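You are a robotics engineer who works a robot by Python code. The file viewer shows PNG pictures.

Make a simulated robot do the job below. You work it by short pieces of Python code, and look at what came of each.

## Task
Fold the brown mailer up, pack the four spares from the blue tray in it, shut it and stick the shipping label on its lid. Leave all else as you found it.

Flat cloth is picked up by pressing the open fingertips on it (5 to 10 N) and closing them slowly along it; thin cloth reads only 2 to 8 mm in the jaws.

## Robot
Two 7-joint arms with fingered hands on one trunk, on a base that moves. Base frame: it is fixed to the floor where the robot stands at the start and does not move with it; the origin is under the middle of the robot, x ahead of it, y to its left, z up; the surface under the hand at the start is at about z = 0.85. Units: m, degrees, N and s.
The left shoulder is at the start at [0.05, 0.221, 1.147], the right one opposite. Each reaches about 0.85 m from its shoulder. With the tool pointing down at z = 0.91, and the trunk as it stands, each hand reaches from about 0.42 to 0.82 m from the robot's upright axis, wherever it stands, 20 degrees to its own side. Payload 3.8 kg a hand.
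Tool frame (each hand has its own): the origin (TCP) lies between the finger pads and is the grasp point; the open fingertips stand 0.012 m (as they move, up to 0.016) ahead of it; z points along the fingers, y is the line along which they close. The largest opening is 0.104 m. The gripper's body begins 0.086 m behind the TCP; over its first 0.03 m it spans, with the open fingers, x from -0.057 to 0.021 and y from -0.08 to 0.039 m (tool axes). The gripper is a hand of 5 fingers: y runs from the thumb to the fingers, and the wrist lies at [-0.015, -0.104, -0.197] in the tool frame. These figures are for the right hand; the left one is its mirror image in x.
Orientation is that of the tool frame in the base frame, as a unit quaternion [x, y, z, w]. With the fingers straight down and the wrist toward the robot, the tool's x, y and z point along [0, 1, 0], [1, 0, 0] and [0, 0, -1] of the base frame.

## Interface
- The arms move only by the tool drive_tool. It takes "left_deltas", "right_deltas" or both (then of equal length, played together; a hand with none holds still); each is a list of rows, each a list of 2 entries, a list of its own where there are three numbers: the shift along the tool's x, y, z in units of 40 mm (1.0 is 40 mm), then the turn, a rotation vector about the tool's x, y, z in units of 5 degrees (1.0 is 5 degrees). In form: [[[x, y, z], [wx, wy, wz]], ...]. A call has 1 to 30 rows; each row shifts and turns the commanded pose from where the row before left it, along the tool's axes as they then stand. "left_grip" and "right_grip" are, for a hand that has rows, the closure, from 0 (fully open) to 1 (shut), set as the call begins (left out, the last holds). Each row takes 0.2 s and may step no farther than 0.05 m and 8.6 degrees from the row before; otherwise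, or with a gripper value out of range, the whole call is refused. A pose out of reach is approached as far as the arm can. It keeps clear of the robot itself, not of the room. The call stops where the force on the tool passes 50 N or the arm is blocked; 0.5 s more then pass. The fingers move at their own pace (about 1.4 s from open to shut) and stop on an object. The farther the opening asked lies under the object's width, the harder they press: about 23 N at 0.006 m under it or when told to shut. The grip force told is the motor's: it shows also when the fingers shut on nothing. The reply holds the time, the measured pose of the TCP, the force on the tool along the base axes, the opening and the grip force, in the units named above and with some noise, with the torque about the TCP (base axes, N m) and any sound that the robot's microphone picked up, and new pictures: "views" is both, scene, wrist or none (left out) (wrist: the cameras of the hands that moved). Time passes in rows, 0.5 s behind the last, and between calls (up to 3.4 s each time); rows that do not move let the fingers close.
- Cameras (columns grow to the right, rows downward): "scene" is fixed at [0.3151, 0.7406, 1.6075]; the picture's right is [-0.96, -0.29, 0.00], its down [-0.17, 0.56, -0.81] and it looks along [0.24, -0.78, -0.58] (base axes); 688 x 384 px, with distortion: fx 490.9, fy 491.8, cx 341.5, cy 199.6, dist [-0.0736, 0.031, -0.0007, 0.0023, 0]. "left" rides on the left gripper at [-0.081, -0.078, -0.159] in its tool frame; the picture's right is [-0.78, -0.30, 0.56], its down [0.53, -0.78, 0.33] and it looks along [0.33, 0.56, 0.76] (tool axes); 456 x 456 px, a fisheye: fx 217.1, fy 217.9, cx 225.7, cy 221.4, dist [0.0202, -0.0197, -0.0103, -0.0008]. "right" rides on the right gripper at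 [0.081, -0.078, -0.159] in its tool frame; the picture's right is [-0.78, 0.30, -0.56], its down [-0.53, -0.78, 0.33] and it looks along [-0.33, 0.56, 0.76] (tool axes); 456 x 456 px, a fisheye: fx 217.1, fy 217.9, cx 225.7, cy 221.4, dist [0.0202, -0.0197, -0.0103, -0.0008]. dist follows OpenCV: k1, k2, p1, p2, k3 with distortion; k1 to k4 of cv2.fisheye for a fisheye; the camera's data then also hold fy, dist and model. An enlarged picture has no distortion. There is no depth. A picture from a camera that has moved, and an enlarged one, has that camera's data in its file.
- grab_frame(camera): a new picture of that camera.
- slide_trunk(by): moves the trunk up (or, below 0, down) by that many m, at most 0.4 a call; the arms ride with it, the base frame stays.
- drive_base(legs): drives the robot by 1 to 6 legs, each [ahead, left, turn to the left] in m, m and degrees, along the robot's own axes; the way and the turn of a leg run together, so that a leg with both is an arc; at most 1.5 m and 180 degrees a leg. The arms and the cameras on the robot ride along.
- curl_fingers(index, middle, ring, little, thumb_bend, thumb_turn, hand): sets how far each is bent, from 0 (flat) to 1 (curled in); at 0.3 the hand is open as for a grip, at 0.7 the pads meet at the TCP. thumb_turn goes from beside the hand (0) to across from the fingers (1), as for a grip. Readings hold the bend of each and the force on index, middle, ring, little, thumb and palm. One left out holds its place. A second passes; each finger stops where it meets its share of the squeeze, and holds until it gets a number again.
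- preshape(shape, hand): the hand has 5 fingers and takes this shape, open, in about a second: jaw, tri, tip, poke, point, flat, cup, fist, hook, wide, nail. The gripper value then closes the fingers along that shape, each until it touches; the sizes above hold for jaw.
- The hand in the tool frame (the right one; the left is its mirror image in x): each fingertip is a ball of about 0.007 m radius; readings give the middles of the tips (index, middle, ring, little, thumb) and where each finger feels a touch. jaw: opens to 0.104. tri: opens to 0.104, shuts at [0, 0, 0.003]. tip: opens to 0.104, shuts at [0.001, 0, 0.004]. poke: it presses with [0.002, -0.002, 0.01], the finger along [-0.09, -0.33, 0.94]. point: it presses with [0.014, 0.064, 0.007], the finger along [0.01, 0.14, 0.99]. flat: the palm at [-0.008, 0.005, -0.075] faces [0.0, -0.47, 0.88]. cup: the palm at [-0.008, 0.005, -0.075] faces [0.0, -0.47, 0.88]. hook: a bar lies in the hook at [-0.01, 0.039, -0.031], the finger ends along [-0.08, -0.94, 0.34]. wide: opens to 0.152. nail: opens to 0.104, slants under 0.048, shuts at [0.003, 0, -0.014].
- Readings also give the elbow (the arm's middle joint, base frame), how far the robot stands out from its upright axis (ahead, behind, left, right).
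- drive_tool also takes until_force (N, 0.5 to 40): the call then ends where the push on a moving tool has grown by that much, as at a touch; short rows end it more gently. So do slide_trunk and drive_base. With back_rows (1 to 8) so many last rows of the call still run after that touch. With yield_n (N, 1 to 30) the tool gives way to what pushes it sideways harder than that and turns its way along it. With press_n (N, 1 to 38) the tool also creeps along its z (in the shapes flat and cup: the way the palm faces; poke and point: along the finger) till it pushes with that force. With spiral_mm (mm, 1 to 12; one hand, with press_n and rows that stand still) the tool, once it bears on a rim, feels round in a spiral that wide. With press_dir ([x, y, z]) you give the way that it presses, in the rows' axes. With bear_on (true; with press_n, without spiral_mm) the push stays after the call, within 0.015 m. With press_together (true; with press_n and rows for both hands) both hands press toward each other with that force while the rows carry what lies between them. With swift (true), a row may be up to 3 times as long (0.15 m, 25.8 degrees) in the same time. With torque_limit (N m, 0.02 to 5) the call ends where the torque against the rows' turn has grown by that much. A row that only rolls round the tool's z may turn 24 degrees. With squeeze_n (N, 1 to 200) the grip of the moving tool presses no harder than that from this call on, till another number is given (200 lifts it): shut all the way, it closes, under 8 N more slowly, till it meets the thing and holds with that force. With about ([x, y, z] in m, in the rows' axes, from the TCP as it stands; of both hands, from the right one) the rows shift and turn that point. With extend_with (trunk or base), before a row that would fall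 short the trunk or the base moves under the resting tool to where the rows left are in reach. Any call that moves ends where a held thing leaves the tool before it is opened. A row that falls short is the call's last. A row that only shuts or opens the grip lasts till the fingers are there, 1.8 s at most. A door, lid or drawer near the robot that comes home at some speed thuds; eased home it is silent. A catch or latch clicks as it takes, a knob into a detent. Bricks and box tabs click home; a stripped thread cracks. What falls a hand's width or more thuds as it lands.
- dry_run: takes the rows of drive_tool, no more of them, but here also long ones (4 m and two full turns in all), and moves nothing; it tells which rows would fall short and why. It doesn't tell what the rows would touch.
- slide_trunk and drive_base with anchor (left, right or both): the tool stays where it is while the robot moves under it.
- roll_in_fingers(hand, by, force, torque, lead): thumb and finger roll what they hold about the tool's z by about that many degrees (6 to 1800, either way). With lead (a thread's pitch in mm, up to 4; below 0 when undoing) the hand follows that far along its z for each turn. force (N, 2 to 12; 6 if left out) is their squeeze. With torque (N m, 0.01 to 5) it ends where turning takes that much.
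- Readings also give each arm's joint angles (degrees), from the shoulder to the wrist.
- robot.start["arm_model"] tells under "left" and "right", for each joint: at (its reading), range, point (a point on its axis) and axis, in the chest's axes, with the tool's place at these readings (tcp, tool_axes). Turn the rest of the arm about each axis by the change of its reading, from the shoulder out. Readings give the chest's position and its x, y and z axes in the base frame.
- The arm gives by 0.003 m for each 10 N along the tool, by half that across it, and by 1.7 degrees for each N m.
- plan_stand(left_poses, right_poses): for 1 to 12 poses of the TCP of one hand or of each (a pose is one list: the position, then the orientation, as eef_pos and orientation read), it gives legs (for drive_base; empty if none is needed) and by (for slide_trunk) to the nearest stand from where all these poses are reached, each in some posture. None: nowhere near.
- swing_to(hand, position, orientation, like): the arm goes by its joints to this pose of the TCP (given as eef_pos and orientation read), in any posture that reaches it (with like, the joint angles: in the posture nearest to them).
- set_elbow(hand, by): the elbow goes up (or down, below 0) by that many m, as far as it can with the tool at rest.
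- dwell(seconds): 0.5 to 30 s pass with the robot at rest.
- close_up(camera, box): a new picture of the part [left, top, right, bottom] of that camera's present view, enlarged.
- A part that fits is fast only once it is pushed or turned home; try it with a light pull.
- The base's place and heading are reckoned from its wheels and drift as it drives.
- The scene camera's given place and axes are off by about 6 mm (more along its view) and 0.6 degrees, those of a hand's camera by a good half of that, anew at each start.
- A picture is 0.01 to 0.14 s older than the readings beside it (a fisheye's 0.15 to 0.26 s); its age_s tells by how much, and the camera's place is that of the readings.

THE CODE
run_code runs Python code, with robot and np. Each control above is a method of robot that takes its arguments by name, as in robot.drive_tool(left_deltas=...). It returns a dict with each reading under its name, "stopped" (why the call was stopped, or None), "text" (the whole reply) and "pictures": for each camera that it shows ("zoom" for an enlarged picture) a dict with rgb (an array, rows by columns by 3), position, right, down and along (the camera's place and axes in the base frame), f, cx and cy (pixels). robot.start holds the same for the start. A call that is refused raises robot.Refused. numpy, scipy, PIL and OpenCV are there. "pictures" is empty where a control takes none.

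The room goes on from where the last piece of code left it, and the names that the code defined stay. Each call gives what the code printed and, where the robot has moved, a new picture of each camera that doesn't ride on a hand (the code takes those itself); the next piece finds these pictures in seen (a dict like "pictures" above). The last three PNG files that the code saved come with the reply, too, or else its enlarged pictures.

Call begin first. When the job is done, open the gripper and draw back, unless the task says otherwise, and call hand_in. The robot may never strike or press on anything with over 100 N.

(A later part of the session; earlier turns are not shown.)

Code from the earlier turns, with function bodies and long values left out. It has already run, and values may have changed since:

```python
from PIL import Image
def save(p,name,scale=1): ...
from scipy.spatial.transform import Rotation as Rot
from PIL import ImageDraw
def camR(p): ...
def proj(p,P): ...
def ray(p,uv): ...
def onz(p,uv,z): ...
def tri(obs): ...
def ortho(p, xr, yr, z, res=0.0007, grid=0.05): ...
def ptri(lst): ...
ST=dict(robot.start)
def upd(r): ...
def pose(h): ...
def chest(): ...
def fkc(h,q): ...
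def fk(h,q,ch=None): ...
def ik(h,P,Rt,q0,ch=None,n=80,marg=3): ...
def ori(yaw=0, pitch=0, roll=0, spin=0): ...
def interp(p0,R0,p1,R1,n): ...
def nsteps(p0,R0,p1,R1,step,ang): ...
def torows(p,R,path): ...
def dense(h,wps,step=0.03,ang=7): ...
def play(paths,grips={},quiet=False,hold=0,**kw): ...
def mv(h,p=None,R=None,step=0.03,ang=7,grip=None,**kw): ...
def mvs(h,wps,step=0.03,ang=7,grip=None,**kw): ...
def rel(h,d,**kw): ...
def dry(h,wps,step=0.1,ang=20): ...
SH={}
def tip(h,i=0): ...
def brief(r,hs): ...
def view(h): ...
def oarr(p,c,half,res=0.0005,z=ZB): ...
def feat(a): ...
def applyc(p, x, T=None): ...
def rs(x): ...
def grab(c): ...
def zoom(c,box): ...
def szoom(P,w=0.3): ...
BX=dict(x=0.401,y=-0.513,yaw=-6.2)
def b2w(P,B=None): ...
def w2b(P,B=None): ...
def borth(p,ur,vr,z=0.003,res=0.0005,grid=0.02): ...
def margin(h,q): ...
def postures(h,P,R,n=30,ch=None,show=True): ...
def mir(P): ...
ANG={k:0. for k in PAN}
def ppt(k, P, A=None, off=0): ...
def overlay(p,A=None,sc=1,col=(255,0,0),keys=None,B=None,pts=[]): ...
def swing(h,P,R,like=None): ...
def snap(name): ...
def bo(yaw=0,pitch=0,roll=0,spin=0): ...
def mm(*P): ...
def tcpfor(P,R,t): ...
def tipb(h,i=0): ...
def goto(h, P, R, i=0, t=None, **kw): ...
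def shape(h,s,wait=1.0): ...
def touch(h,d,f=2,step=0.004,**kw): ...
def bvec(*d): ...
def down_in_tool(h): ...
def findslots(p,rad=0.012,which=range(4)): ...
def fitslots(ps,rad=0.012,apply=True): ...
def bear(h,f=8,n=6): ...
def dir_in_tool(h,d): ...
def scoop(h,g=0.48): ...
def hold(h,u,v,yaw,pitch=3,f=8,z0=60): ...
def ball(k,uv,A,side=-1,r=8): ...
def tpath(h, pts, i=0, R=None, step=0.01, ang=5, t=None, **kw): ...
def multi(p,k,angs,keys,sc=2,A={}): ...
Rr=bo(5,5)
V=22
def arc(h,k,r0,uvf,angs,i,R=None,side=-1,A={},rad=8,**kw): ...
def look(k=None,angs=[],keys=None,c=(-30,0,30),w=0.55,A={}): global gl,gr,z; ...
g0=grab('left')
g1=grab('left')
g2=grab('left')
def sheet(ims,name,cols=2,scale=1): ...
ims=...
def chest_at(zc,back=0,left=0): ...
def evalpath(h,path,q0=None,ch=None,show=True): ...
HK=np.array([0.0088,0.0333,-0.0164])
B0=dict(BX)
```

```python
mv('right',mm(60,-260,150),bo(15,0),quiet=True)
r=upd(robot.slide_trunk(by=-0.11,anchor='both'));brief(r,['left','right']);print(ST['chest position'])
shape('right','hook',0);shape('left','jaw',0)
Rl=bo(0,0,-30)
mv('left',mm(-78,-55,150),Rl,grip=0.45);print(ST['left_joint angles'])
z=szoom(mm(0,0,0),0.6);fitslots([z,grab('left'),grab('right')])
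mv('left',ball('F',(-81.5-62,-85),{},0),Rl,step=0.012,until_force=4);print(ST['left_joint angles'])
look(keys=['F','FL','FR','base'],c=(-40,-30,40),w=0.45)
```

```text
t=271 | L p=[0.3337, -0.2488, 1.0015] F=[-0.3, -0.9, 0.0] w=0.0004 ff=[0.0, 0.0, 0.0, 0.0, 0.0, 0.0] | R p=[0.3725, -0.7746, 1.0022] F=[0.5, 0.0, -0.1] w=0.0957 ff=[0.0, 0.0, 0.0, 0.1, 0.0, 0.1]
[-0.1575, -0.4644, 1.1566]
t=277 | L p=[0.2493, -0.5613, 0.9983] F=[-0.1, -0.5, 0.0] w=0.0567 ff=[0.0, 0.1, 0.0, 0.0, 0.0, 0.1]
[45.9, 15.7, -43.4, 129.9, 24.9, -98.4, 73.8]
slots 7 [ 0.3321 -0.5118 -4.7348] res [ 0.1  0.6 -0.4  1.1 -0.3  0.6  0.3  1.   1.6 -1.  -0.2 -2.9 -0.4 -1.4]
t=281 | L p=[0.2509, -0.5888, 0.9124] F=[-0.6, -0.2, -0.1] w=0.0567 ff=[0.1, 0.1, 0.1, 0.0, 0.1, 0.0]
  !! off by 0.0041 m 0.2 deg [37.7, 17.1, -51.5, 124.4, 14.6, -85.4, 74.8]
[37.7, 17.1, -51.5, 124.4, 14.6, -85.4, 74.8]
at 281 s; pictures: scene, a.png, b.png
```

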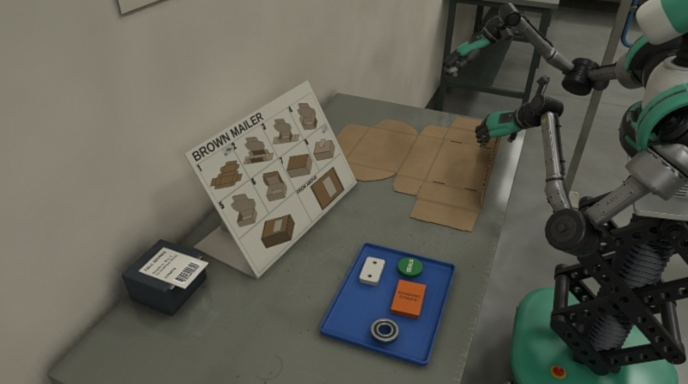

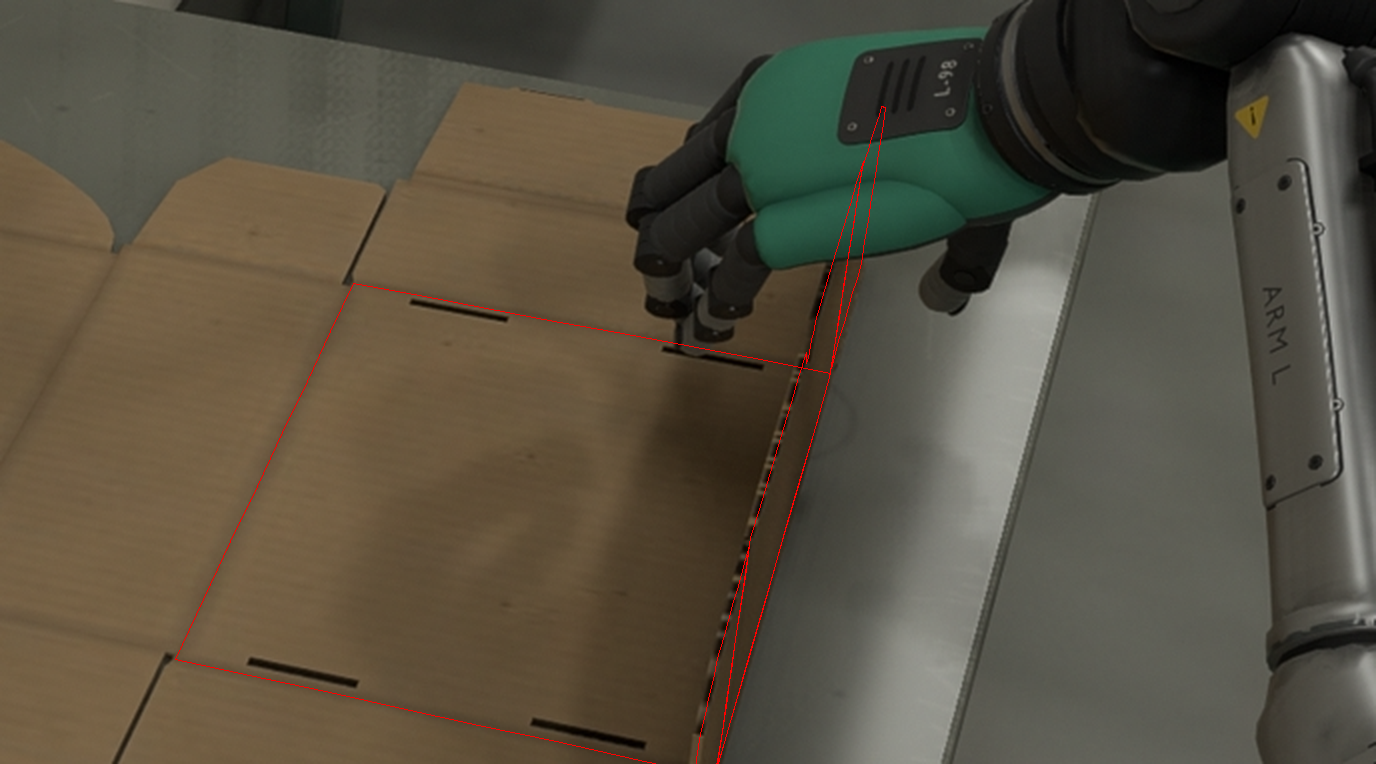

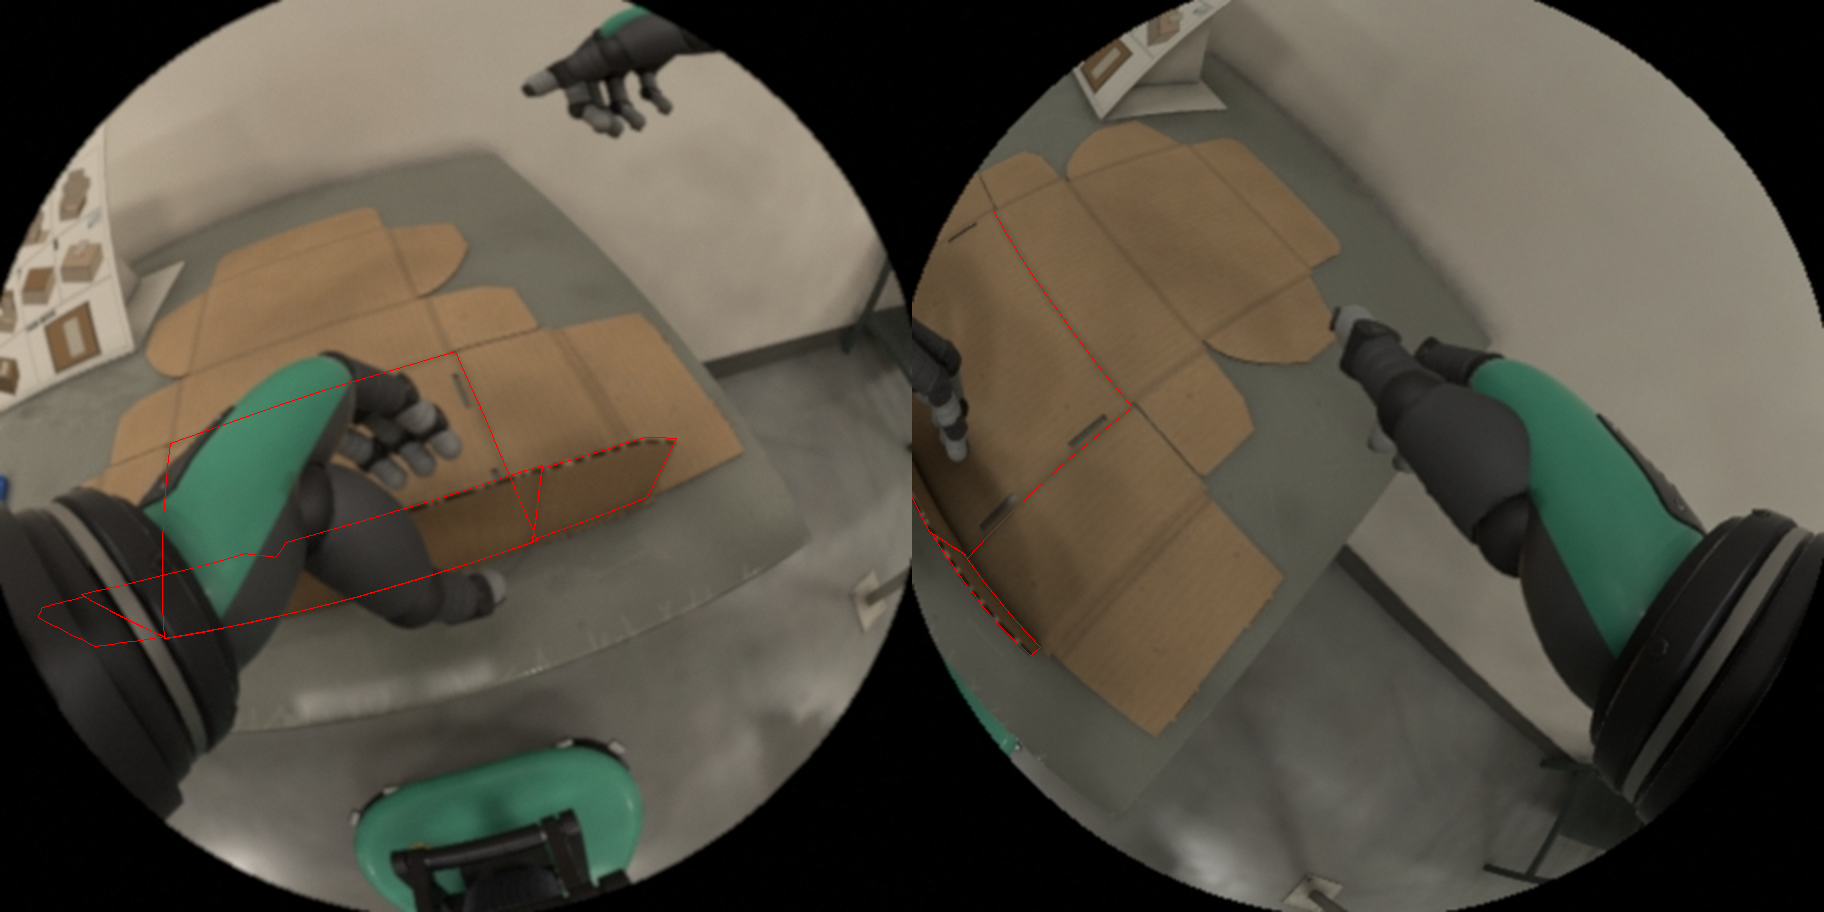

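```python
play({'left':[]},{'left':1.0},hold=7,squeeze_n=12)
d=bvec(-62,0,0);rel('left',d,step=0.008);print(ST['left_joint angles'])
BX['x']+=d[0];BX['y']+=d[1]
fitslots([szoom(mm(0,0,0),0.6),grab('left'),grab('right')])
PL0=pose('left')
mv('left',PL0[0]+bvec(10,0,60),Rot.from_rotvec(bvec(0,1000,0)*np.radians(6))*PL0[1],step=0.008);print(ST['left_joint angles'])
look(c=(130,-30,30),w=0.7)
```

```text
t=285 | L p=[0.2507, -0.589, 0.9124] F=[-0.2, 0.7, 0.9] w=0.0 ff=[6.4, 2.2, 2.1, 0.0, 10.8, 0.0] touch=[(0, [-0.0056, -0.0016, 0.004]), (1, [0.0115, -0.0029, 0.0028]), (2, [0.0274, -0.0032, -0.0007]), (4, [0.0001, -0.0056, 0.0041])]
t=287 | L p=[0.1876, -0.5835, 0.915] F=[-1.1, -0.1, -0.6] w=0.0 ff=[6.6, 2.4, 2.0, 0.0, 11.0, 0.0] touch=[(0, [-0.0061, -0.0015, 0.0042]), (1, [0.0114, -0.0033, 0.0034]), (2, [0.0264, -0.0031, 0.0001]), (4, [0.0002, -0.0053, 0.0027])]
[33.4, 18.5, -56.9, 134.2, 8.4, -90.8, 79.6]
slots 7 [ 0.2702 -0.5075 -4.3278] res [ 0.1  0.5 -0.3  1.4  0.8  0.9  0.9  1.8  0.1 -2.1 -1.4 -2.4 -0.5 -2.6]
t=289 | L p=[0.1992, -0.5849, 0.973] F=[-0.1, 0.5, -0.3] w=0.0 ff=[6.9, 2.0, 1.7, 0.0, 10.8, 0.0] touch=[(0, [-0.0058, -0.0025, 0.0042]), (1, [0.0111, -0.0028, 0.0024]), (2, [0.0271, -0.0024, 0.0002]), (4, [0.0005, -0.005, 0.0034])]
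[44.4, 13.2, -50.4, 131.9, 23.3, -102.0, 81.4]
at 289 s; pictures: scene, a.png, b.png
```

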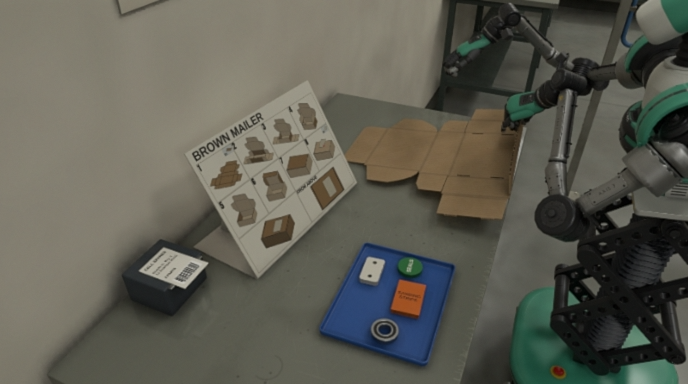

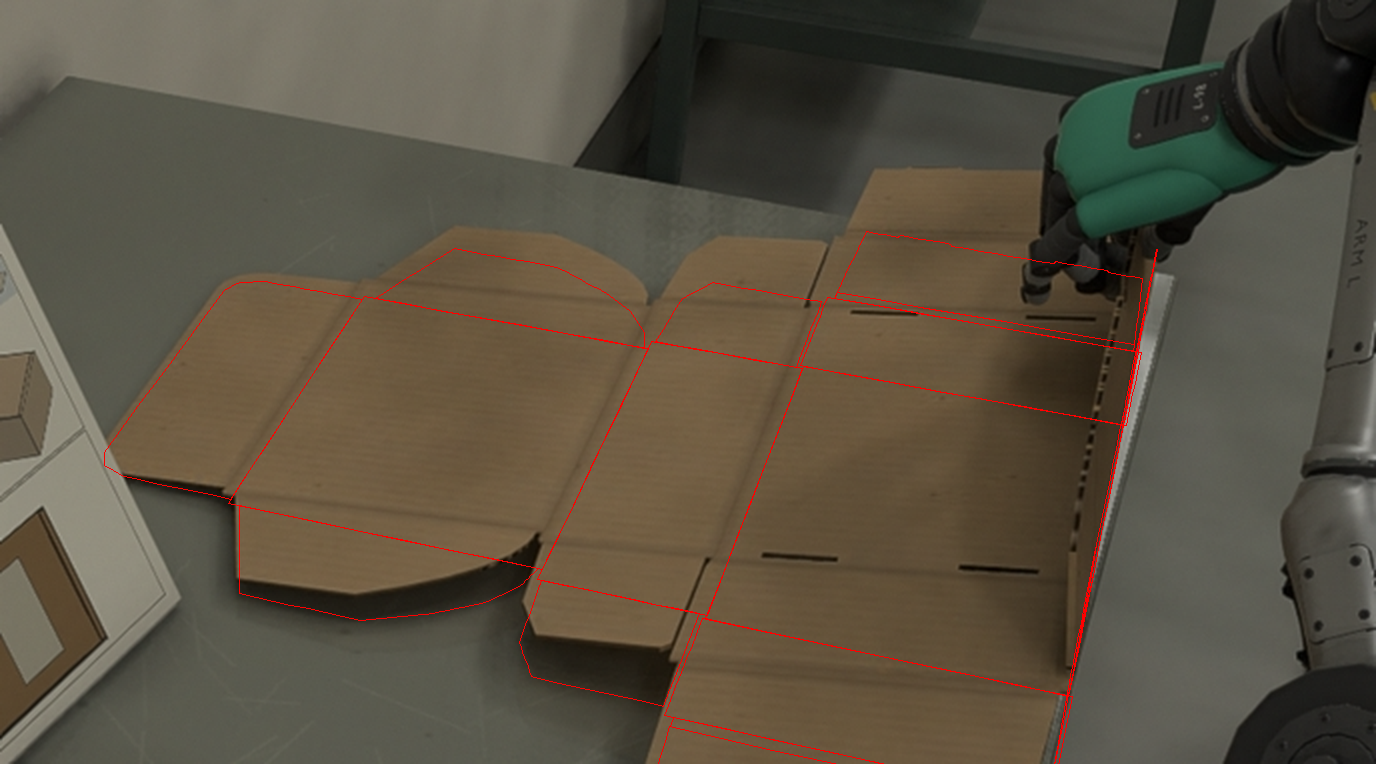

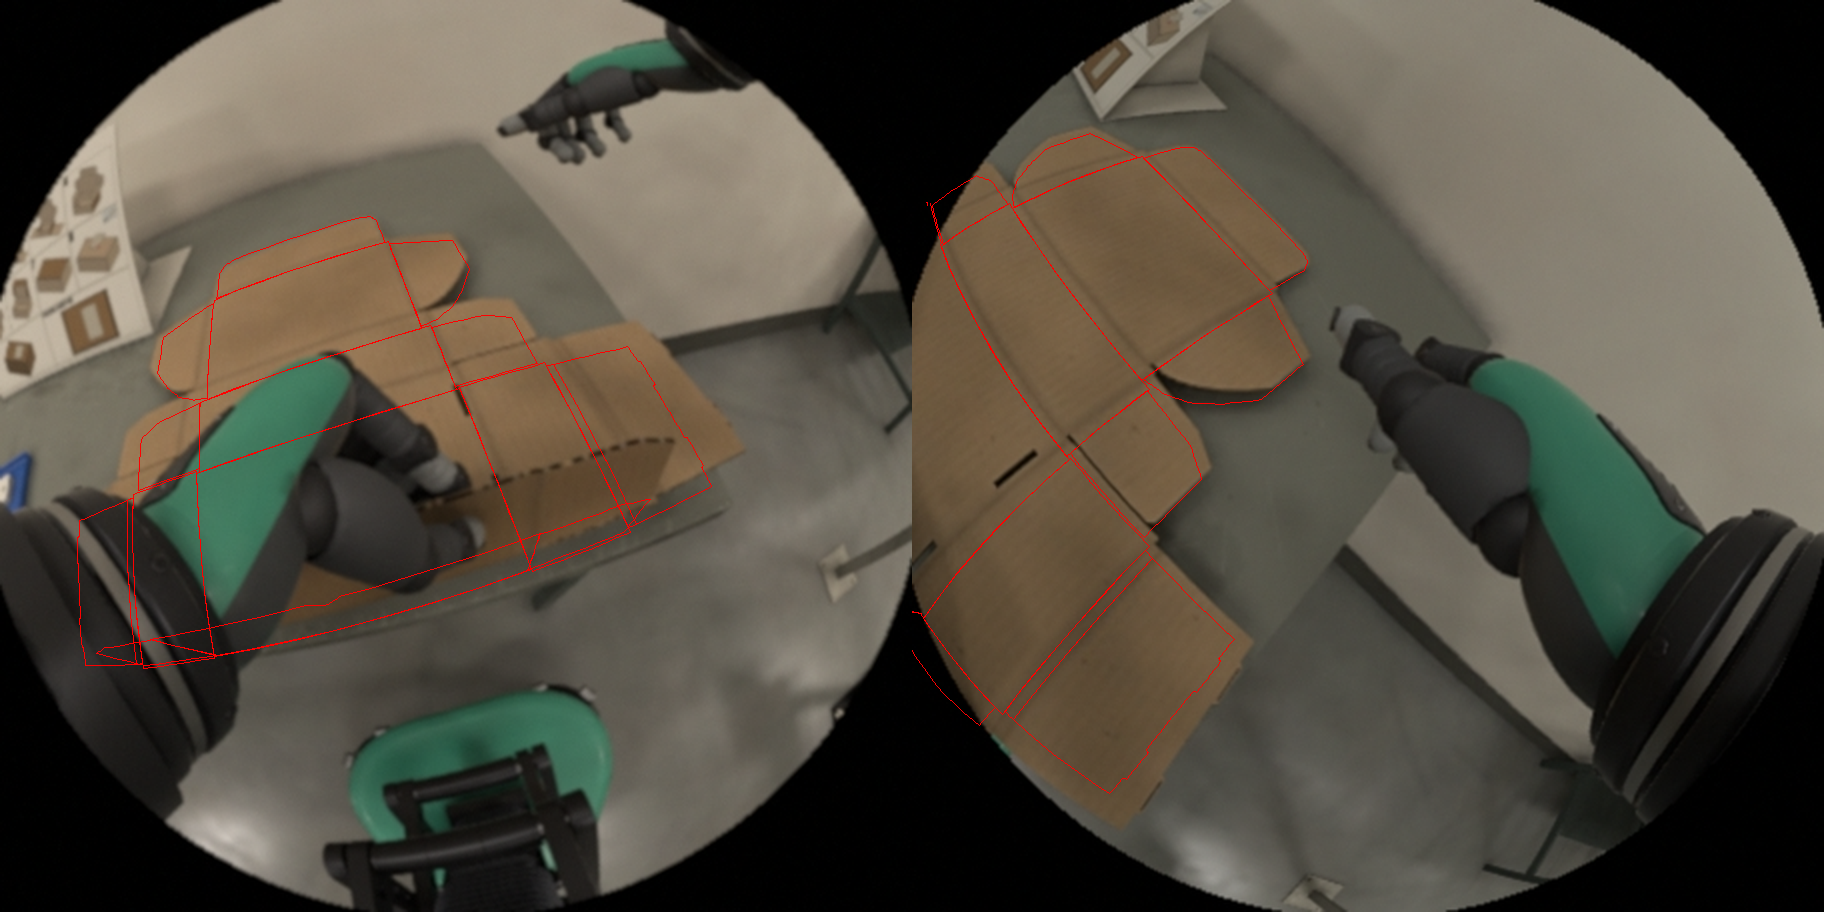

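```python
upd(robot.curl_fingers(little=0.3,index=0.56,hand='right'))
p,R=pose('left');mv('left',p+bvec(3,0,18),Rot.from_rotvec(bvec(-1000,0,0)*np.radians(5.5))*R,step=0.005,ang=2)
print(ST['right_fingertips'])
Rr=bo(15,0)
tpath('right',[mm(290,-150,130)],0,Rr,step=0.03,ang=7);print(ST['right_joint angles'])
tpath('right',[mm(326,-140,75)],0,Rr,step=0.02);print(ST['right_joint angles'],tipb('right'))
z=szoom(mm(280,-130,40),0.3);gr=zoom('right',[150,150,290,290]);
overlay(z,sc=2,keys=['WR','lid','tuck']).save('a.png');overlay(gr,sc=2,keys=['WR','lid','tuck']).save('b.png')
```

```text
t=292 | L p=[0.2025, -0.5857, 0.9924] F=[-0.3, -0.4, -1.5] w=0.0 ff=[7.2, 2.0, 1.4, 0.1, 10.4, 0.0] touch=[(0, [-0.0053, -0.0018, 0.0042]), (1, [0.0107, -0.0024, 0.0034]), (2, [0.0274, -0.0028, -0.0003]), (4, [-0.0001, -0.005, 0.0027])]
[[0.0068, 0.0236, 0.003], [-0.0101, 0.0372, -0.0107], [-0.0278, 0.0306, -0.0157], [-0.0443, 0.0323, -0.0147], [0.0491, 0.049, -0.0417]]
t=293 | R p=[0.526, -0.6888, 0.984] F=[0.6, -0.6, -0.2] w=0.052 ff=[0.0, 0.0, 0.0, 0.0, 0.0, 0.0]
[74.4, 16.8, -32.9, 60.5, 38.6, -78.5, 4.0]
t=295 | R p=[0.5602, -0.6819, 0.9298] F=[0.8, -0.1, 0.1] w=0.052 ff=[0.0, 0.0, 0.1, 0.1, 0.0, 0.1]
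[76.9, 10.4, -33.9, 42.6, 37.4, -66.8, -1.5] [ 325.4 -139.4   75.9]
at 295 s; pictures: scene, a.png, b.png
```

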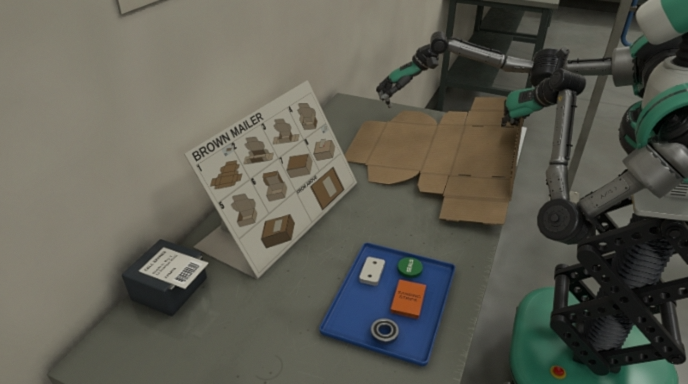

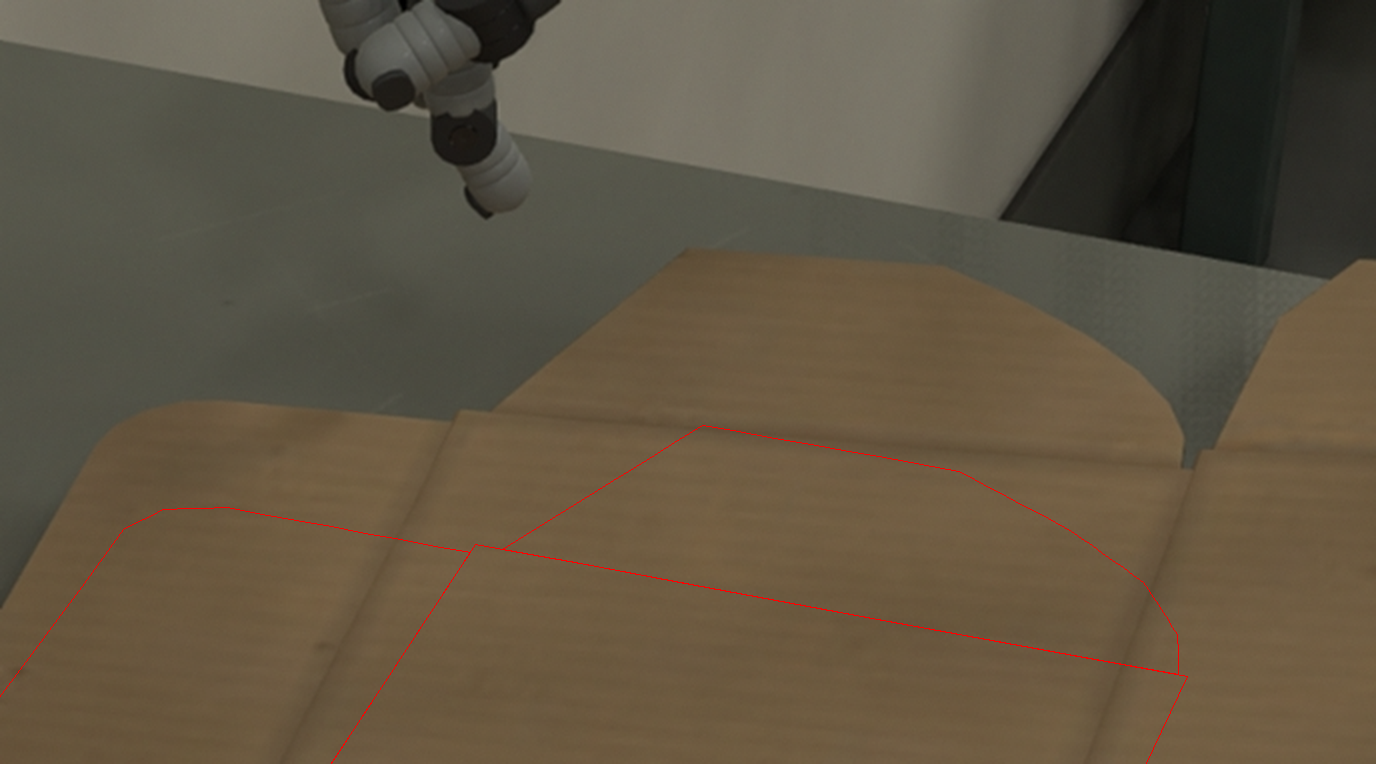

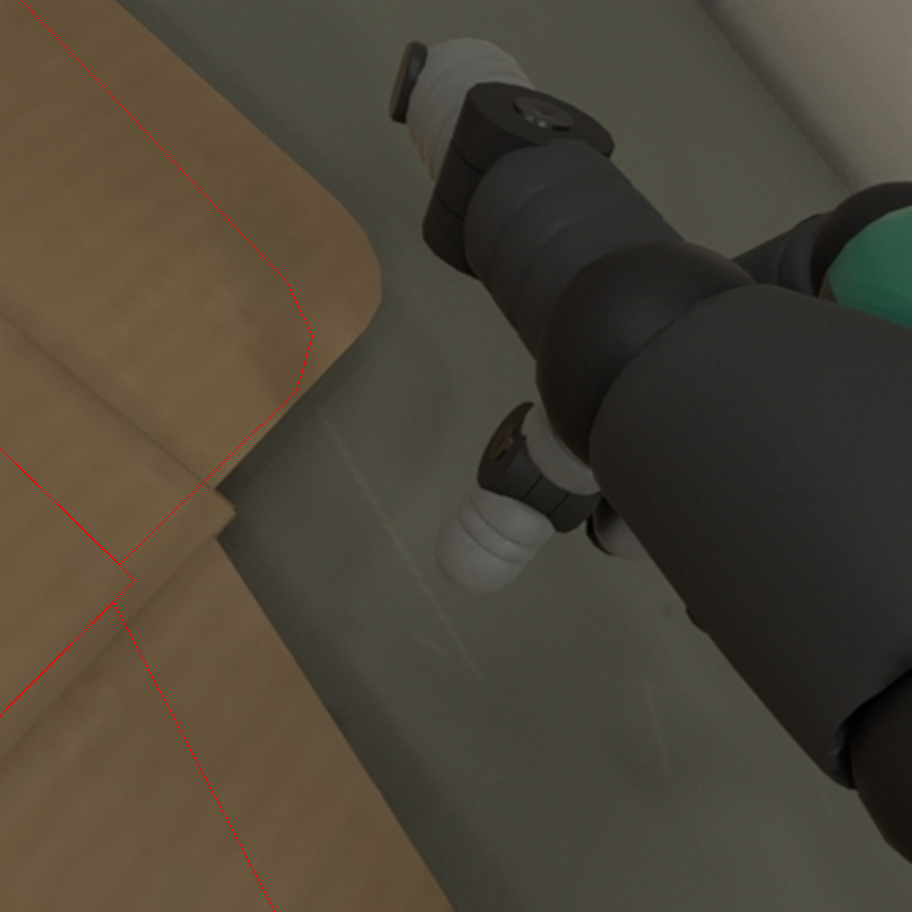

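```python
def px(uv,sc=2): return (np.array(uv,float)+.5)/sc-.5
X,e=tri([(z,px((459,411))),(gr,px((235,512)))]);print(w2b(X)*1000,e)
for zz_ in(0.035,0.042,0.05):print(w2b(onz(z,px((688,248)),0.85+zz_))*1000)
shape('right','hook',1.5);print(ST['right_fingertips'])
HK=np.array(ST['right_fingertips'][0])
evalpath('right',[(tcpfor(mm(330,-142,z_),bo(15,0),HK),bo(15,0)) for z_ in(60,18)])
```

```text
[ 326.8438 -115.1254   32.1865] [0.0006, 0.0006]
[ 300.1074 -203.2068   35.    ]
[ 296.7057 -189.3093   42.    ]
[ 292.8181 -173.4265   50.    ]
[[0.0081, 0.0326, -0.0169], [-0.0101, 0.0372, -0.0107], [-0.0278, 0.0306, -0.0157], [-0.0476, 0.0214, -0.0305], [0.0491, 0.049, -0.0417]]
  maxerr 0.000 minmargin 33 first [ 74.  11. -34.  42.  37. -63.  -3.] last [ 72.  10. -34.  38.  37. -58.  -4.] err
at 297 s; pictures: scene
```

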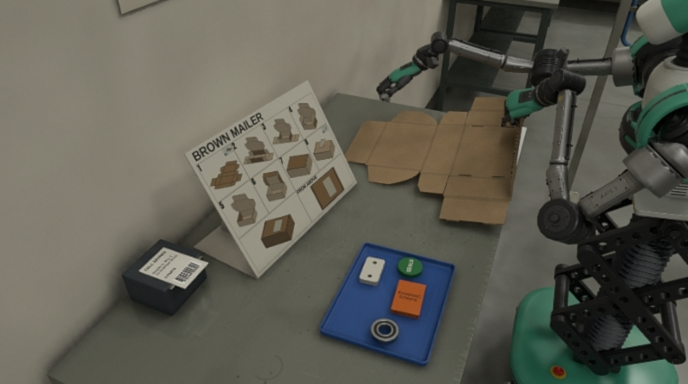

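```python
tpath('right',[mm(330,-146,60),mm(330,-146,19)],0,Rr,step=0.008,until_force=3);print(tipb('right'))
tpath('right',[mm(299,-148,19)],0,Rr,step=0.005,until_force=3);print(tipb('right'),tipb('right',1),tipb('right',2))
ims=[szoom(mm(280,-130,40),0.3),zoom('right',[150,180,290,320])]
mv('left',PL0[0],PL0[1],step=0.008,ang=2)
ims+=[szoom(mm(280,-130,40),0.3),zoom('right',[150,180,290,320])]
print(ST['right_finger forces'],ST['right_touch'])
sheet(ims,'a.png',2,1.3)
```

```text
t=301 | R p=[0.5594, -0.6939, 0.8526] F=[-0.4, -0.7, 0.1] w=0.0401 ff=[0.0, 0.0, 0.0, 0.0, 0.0, 0.1]
[ 331.8 -147.6   19.5]
t=303 | R p=[0.526, -0.691, 0.8508] F=[0.3, -0.4, 0.0] w=0.0401 ff=[0.0, 0.1, 0.0, 0.1, 0.1, 0.1]
[ 298.3 -147.5   17.9] [ 307.4 -163.9   11.7] [ 305.5 -182.7   16.7]
t=305 | L p=[0.1861, -0.5832, 0.9145] F=[-0.2, -0.2, -0.2] w=0.0 ff=[7.4, 2.0, 2.6, 0.0, 12.1, 0.0] touch=[(0, [-0.0071, -0.0032, 0.0044]), (1, [0.0109, -0.0029, 0.0034]), (2, [0.0279, -0.0029, 0.0007]), (4, [0.0, -0.0061, 0.003])]
[0.6, 0.0, 0.1, 0.0, 0.0, 0.0] [[0.0101, 0.0355, -0.0241], None, None, None, None]
at 305 s; pictures: scene, a.png
```

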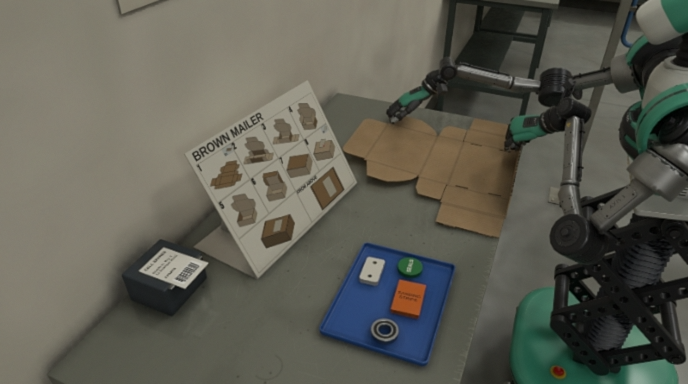

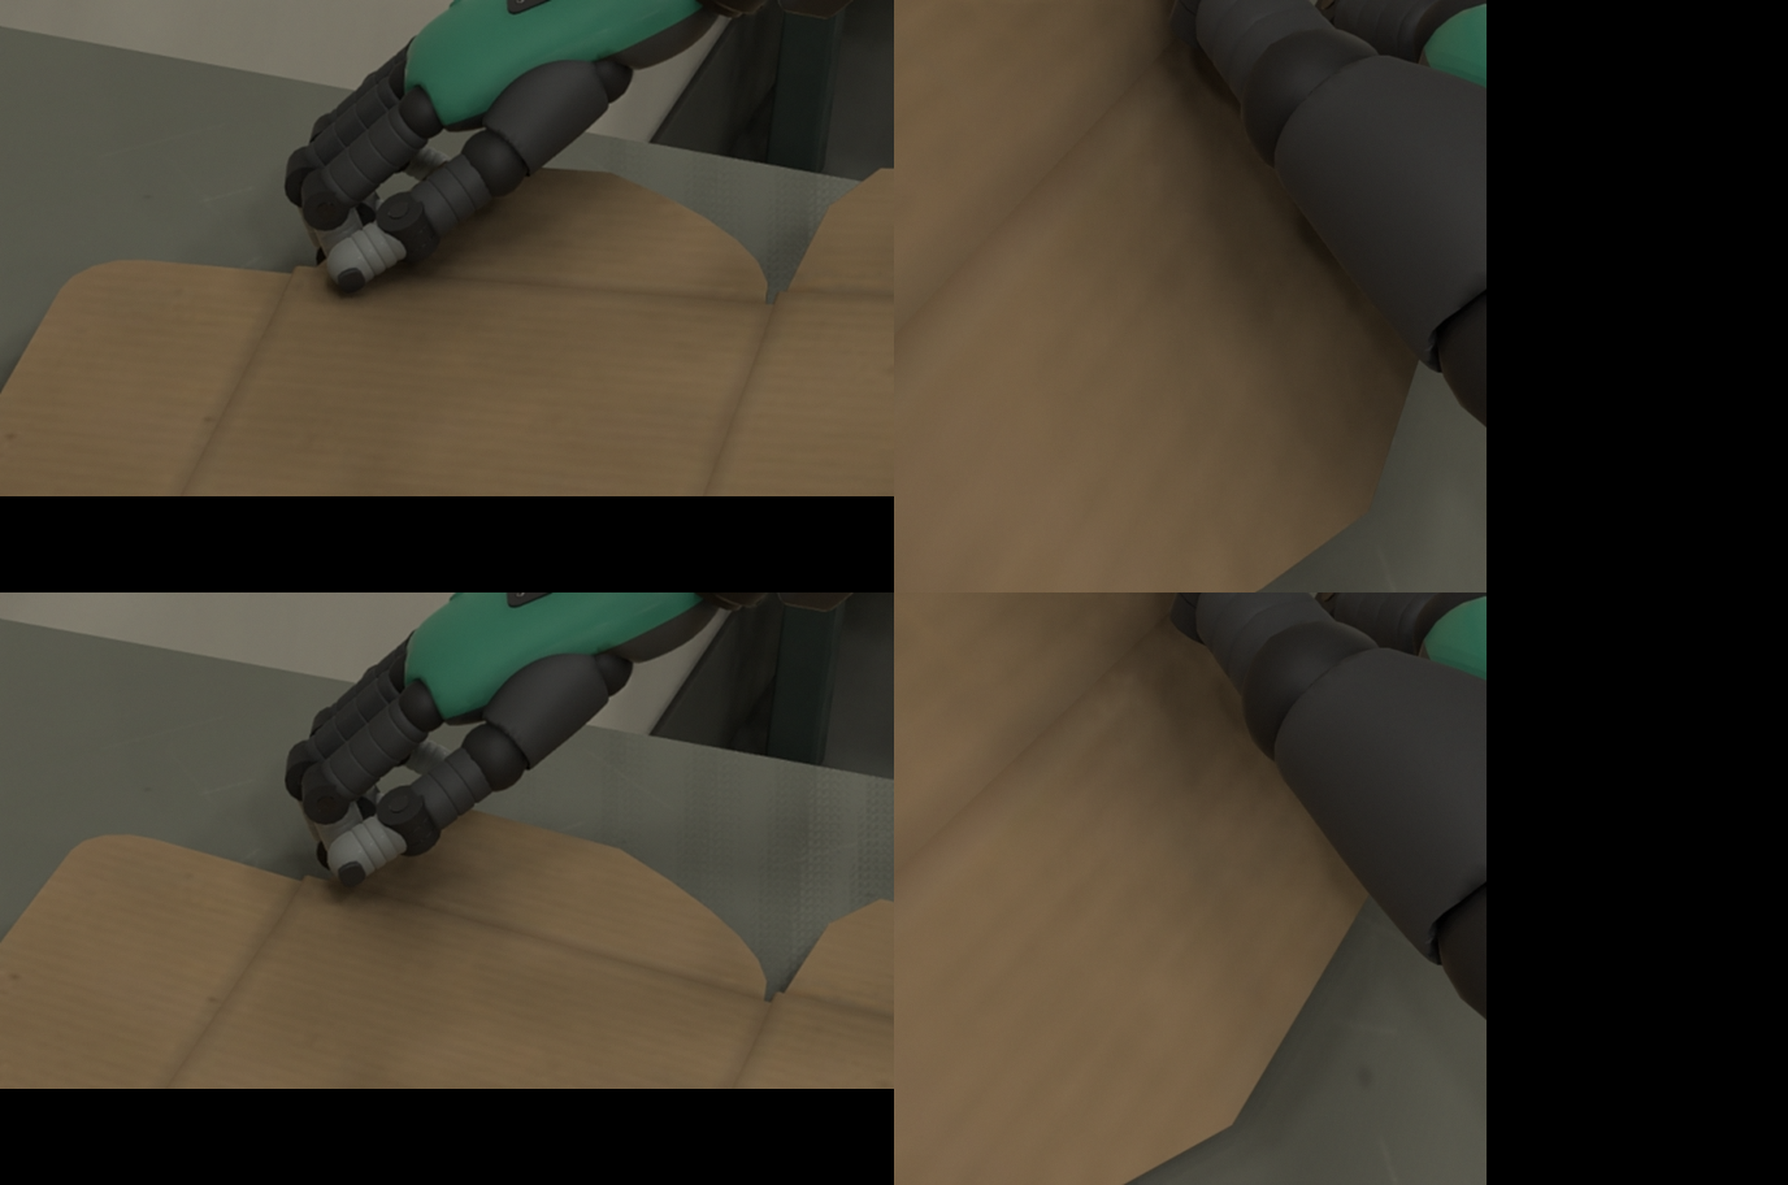

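```python
play({'left':[]},{'left':0.5},hold=5,quiet=True)
p,R=pose('left');mv('left',p+R.apply([0,0,-0.07]),quiet=True)
mv('left',mm(-20,80,150),bo(-72,3),quiet=True)
shape('left','point',1.0)
hold('left',-8,30,-72,f=12,z0=70);print(ST['left_joint angles'])
z=szoom(mm(0,0,0),0.6);fitslots([z,grab('left')])
print(tipb('right'),ST['right_finger forces'])
def lidb(a): return np.interp(a,[0,10,25,45,140],[0,6,11,15,18])
def hookpath(angs,u=296,v=-146):
    return [(ball('WR',(u,v),{'B':a,'lid':lidb(a),'WR':lidb(a)/3},rad_side,7),bo(np.interp(a,[0,90],[15,20]),np.interp(a,[0,8,90],[0,3,62]))) for a in angs]
rad_side=-1
tpath('right',hookpath([5,10,15,20,25,30]),0,hold=3);print(ST['right_mean force'],ST['left_force'])
look(A={'B':30,'lid':12},c=(130,-30,70),w=0.7)
```

```text
t=318 | L p=[0.2627, -0.4114, 0.8551] F=[0.5, 0.0, 0.8] w=0.0 ff=[0.9, 0.1, 0.0, 0.0, 0.1, 0.1] touch=[(0, [-0.0142, 0.0629, 0.006])] || stopped in row 4 (left hand): the force on the tool changed by as much as was asked; the commanded pose now lies on the row's line, as far along as the tool got
t=320 | L p=[0.2639, -0.4107, 0.8521] F=[0.0, 2.1, 12.3] w=0.0959 ff=[11.8, 0.0, 0.1, 0.0, 0.1, 0.0] touch=[(0, [-0.0161, 0.0662, 0.0043])]
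hold [-7.5 31.6  8.4]
[32.2, 47.0, -34.4, 119.0, 72.2, -67.9, -25.9]
slots 5 [ 0.2701 -0.5051 -3.9639] res [ 0.   0.7 -0.5  0.7 -1.   0.8  0.2 -2.8  1.9 -1.4]
[ 298.9 -150.9   18. ] [0.6, 0.1, 0.0, 0.1, 0.1, 0.1]
t=324 | R p=[0.4887, -0.6825, 0.9512] F=[0.0, -0.4, -1.6] w=0.04 ff=[1.4, 0.0, 0.0, 0.1, 0.0, 0.1] touch=[(0, [0.0104, 0.0366, -0.0243])]
[0.66, -0.05, -1.71] [0.2, -1.2, 11.3]
at 324 s; pictures: scene, a.png, b.png
```

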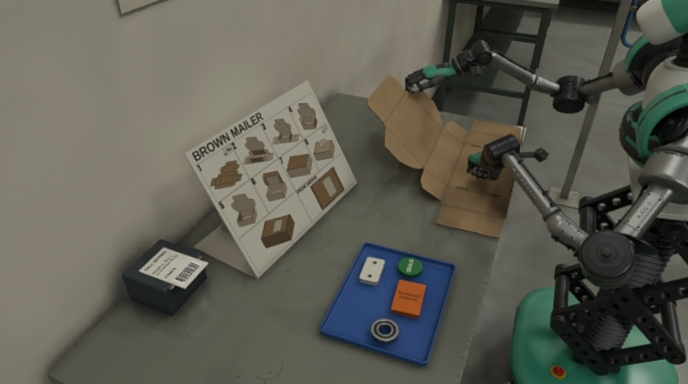

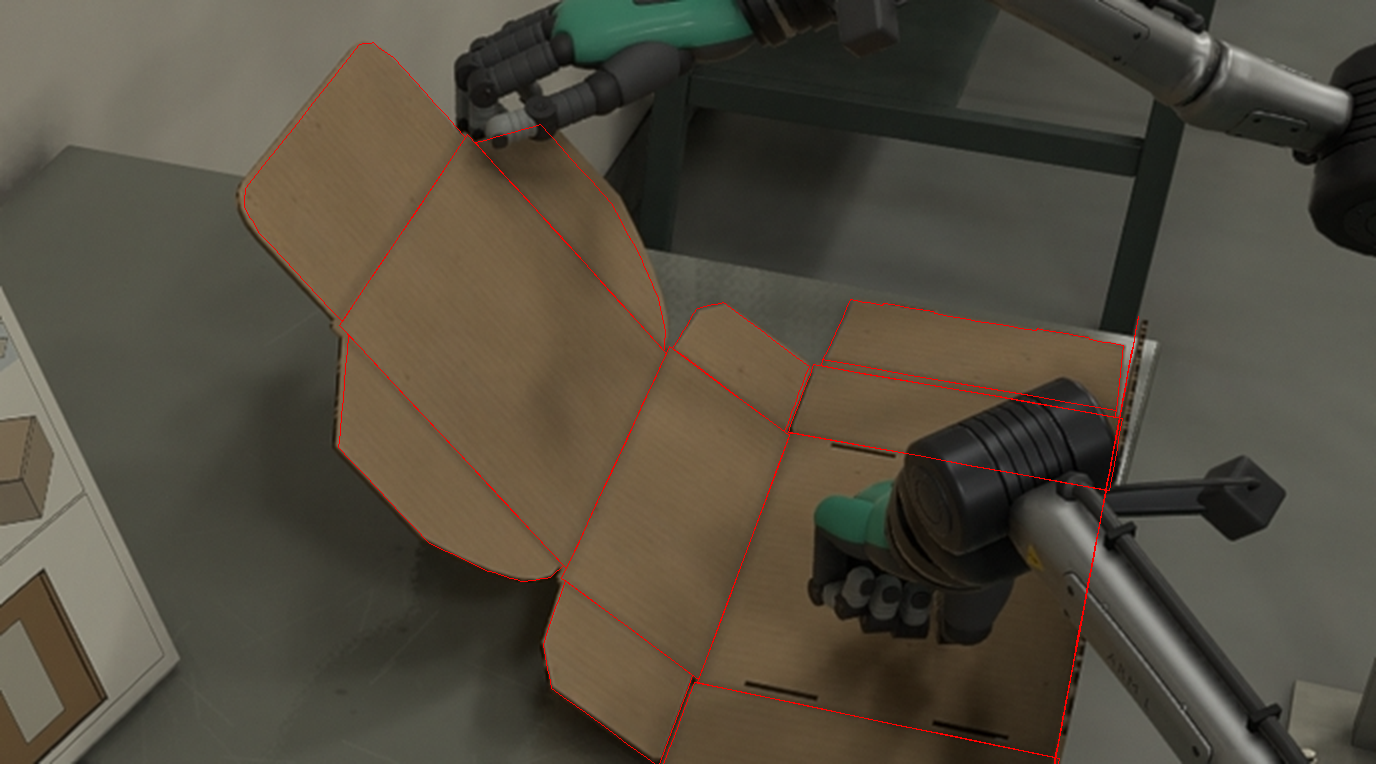

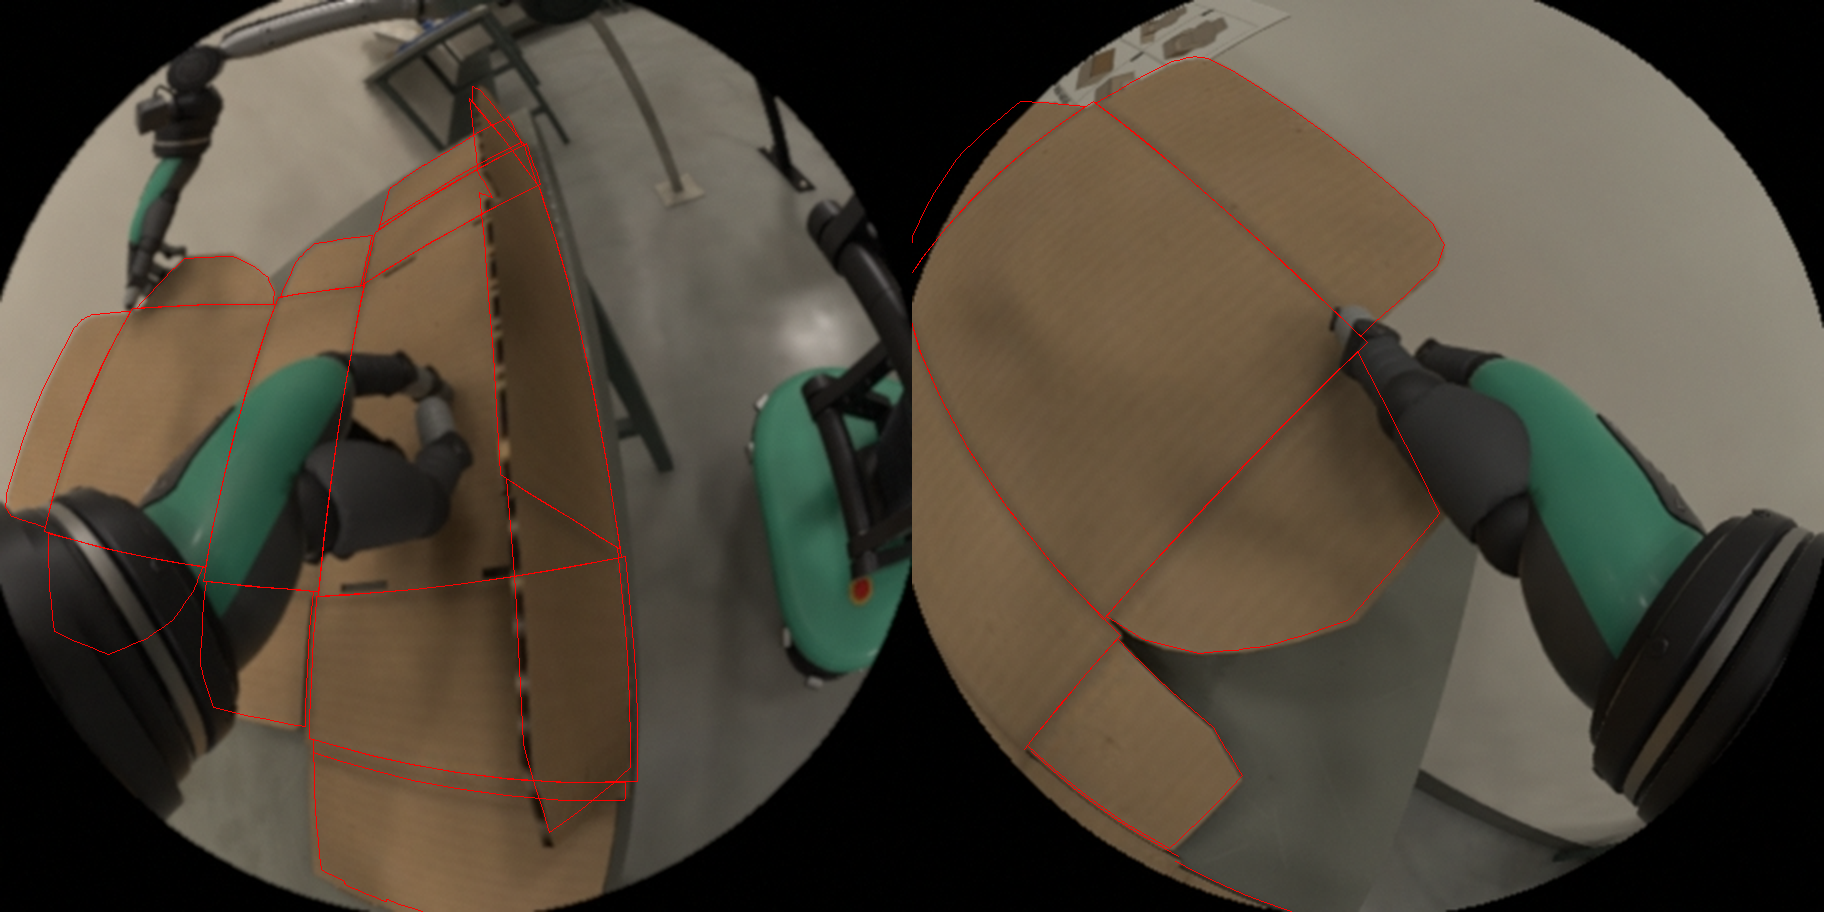

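```python
tpath('right',hookpath(range(35,66,5),u=294),0,hold=3);print(ST['right_mean force'],ST['left_force'],ST['right_joint angles'])
t=ST['right_fingertips'][0]
dry('right',[(tcpfor(P,R,t),R) for P,R in hookpath(range(70,96,5),u=294)])
look(A={'B':65,'lid':16},c=(80,-30,120),w=0.75)
```

```text
t=328 | R p=[0.393, -0.6723, 1.0183] F=[1.7, -0.7, -0.9] w=0.04 ff=[1.3, 0.0, 0.0, 0.0, 0.1, 0.0] touch=[(0, [0.0101, 0.0303, -0.0197])]
[0.95, -0.86, 0.32] [0.5, -1.0, 12.1] [21.5, 35.7, -11.5, 125.0, 26.1, -44.4, 17.3]
every row is in reach
right fingertips at the last pose, as now bent (base frame): [[0.291, -0.654, 1.056], [0.302, -0.67, 1.056], [0.3, -0.689, 1.053], [0.288, -0.712, 1.051], [0.264, -0.619, 1.081]]
at 327 s; pictures: scene, a.png, b.png
```

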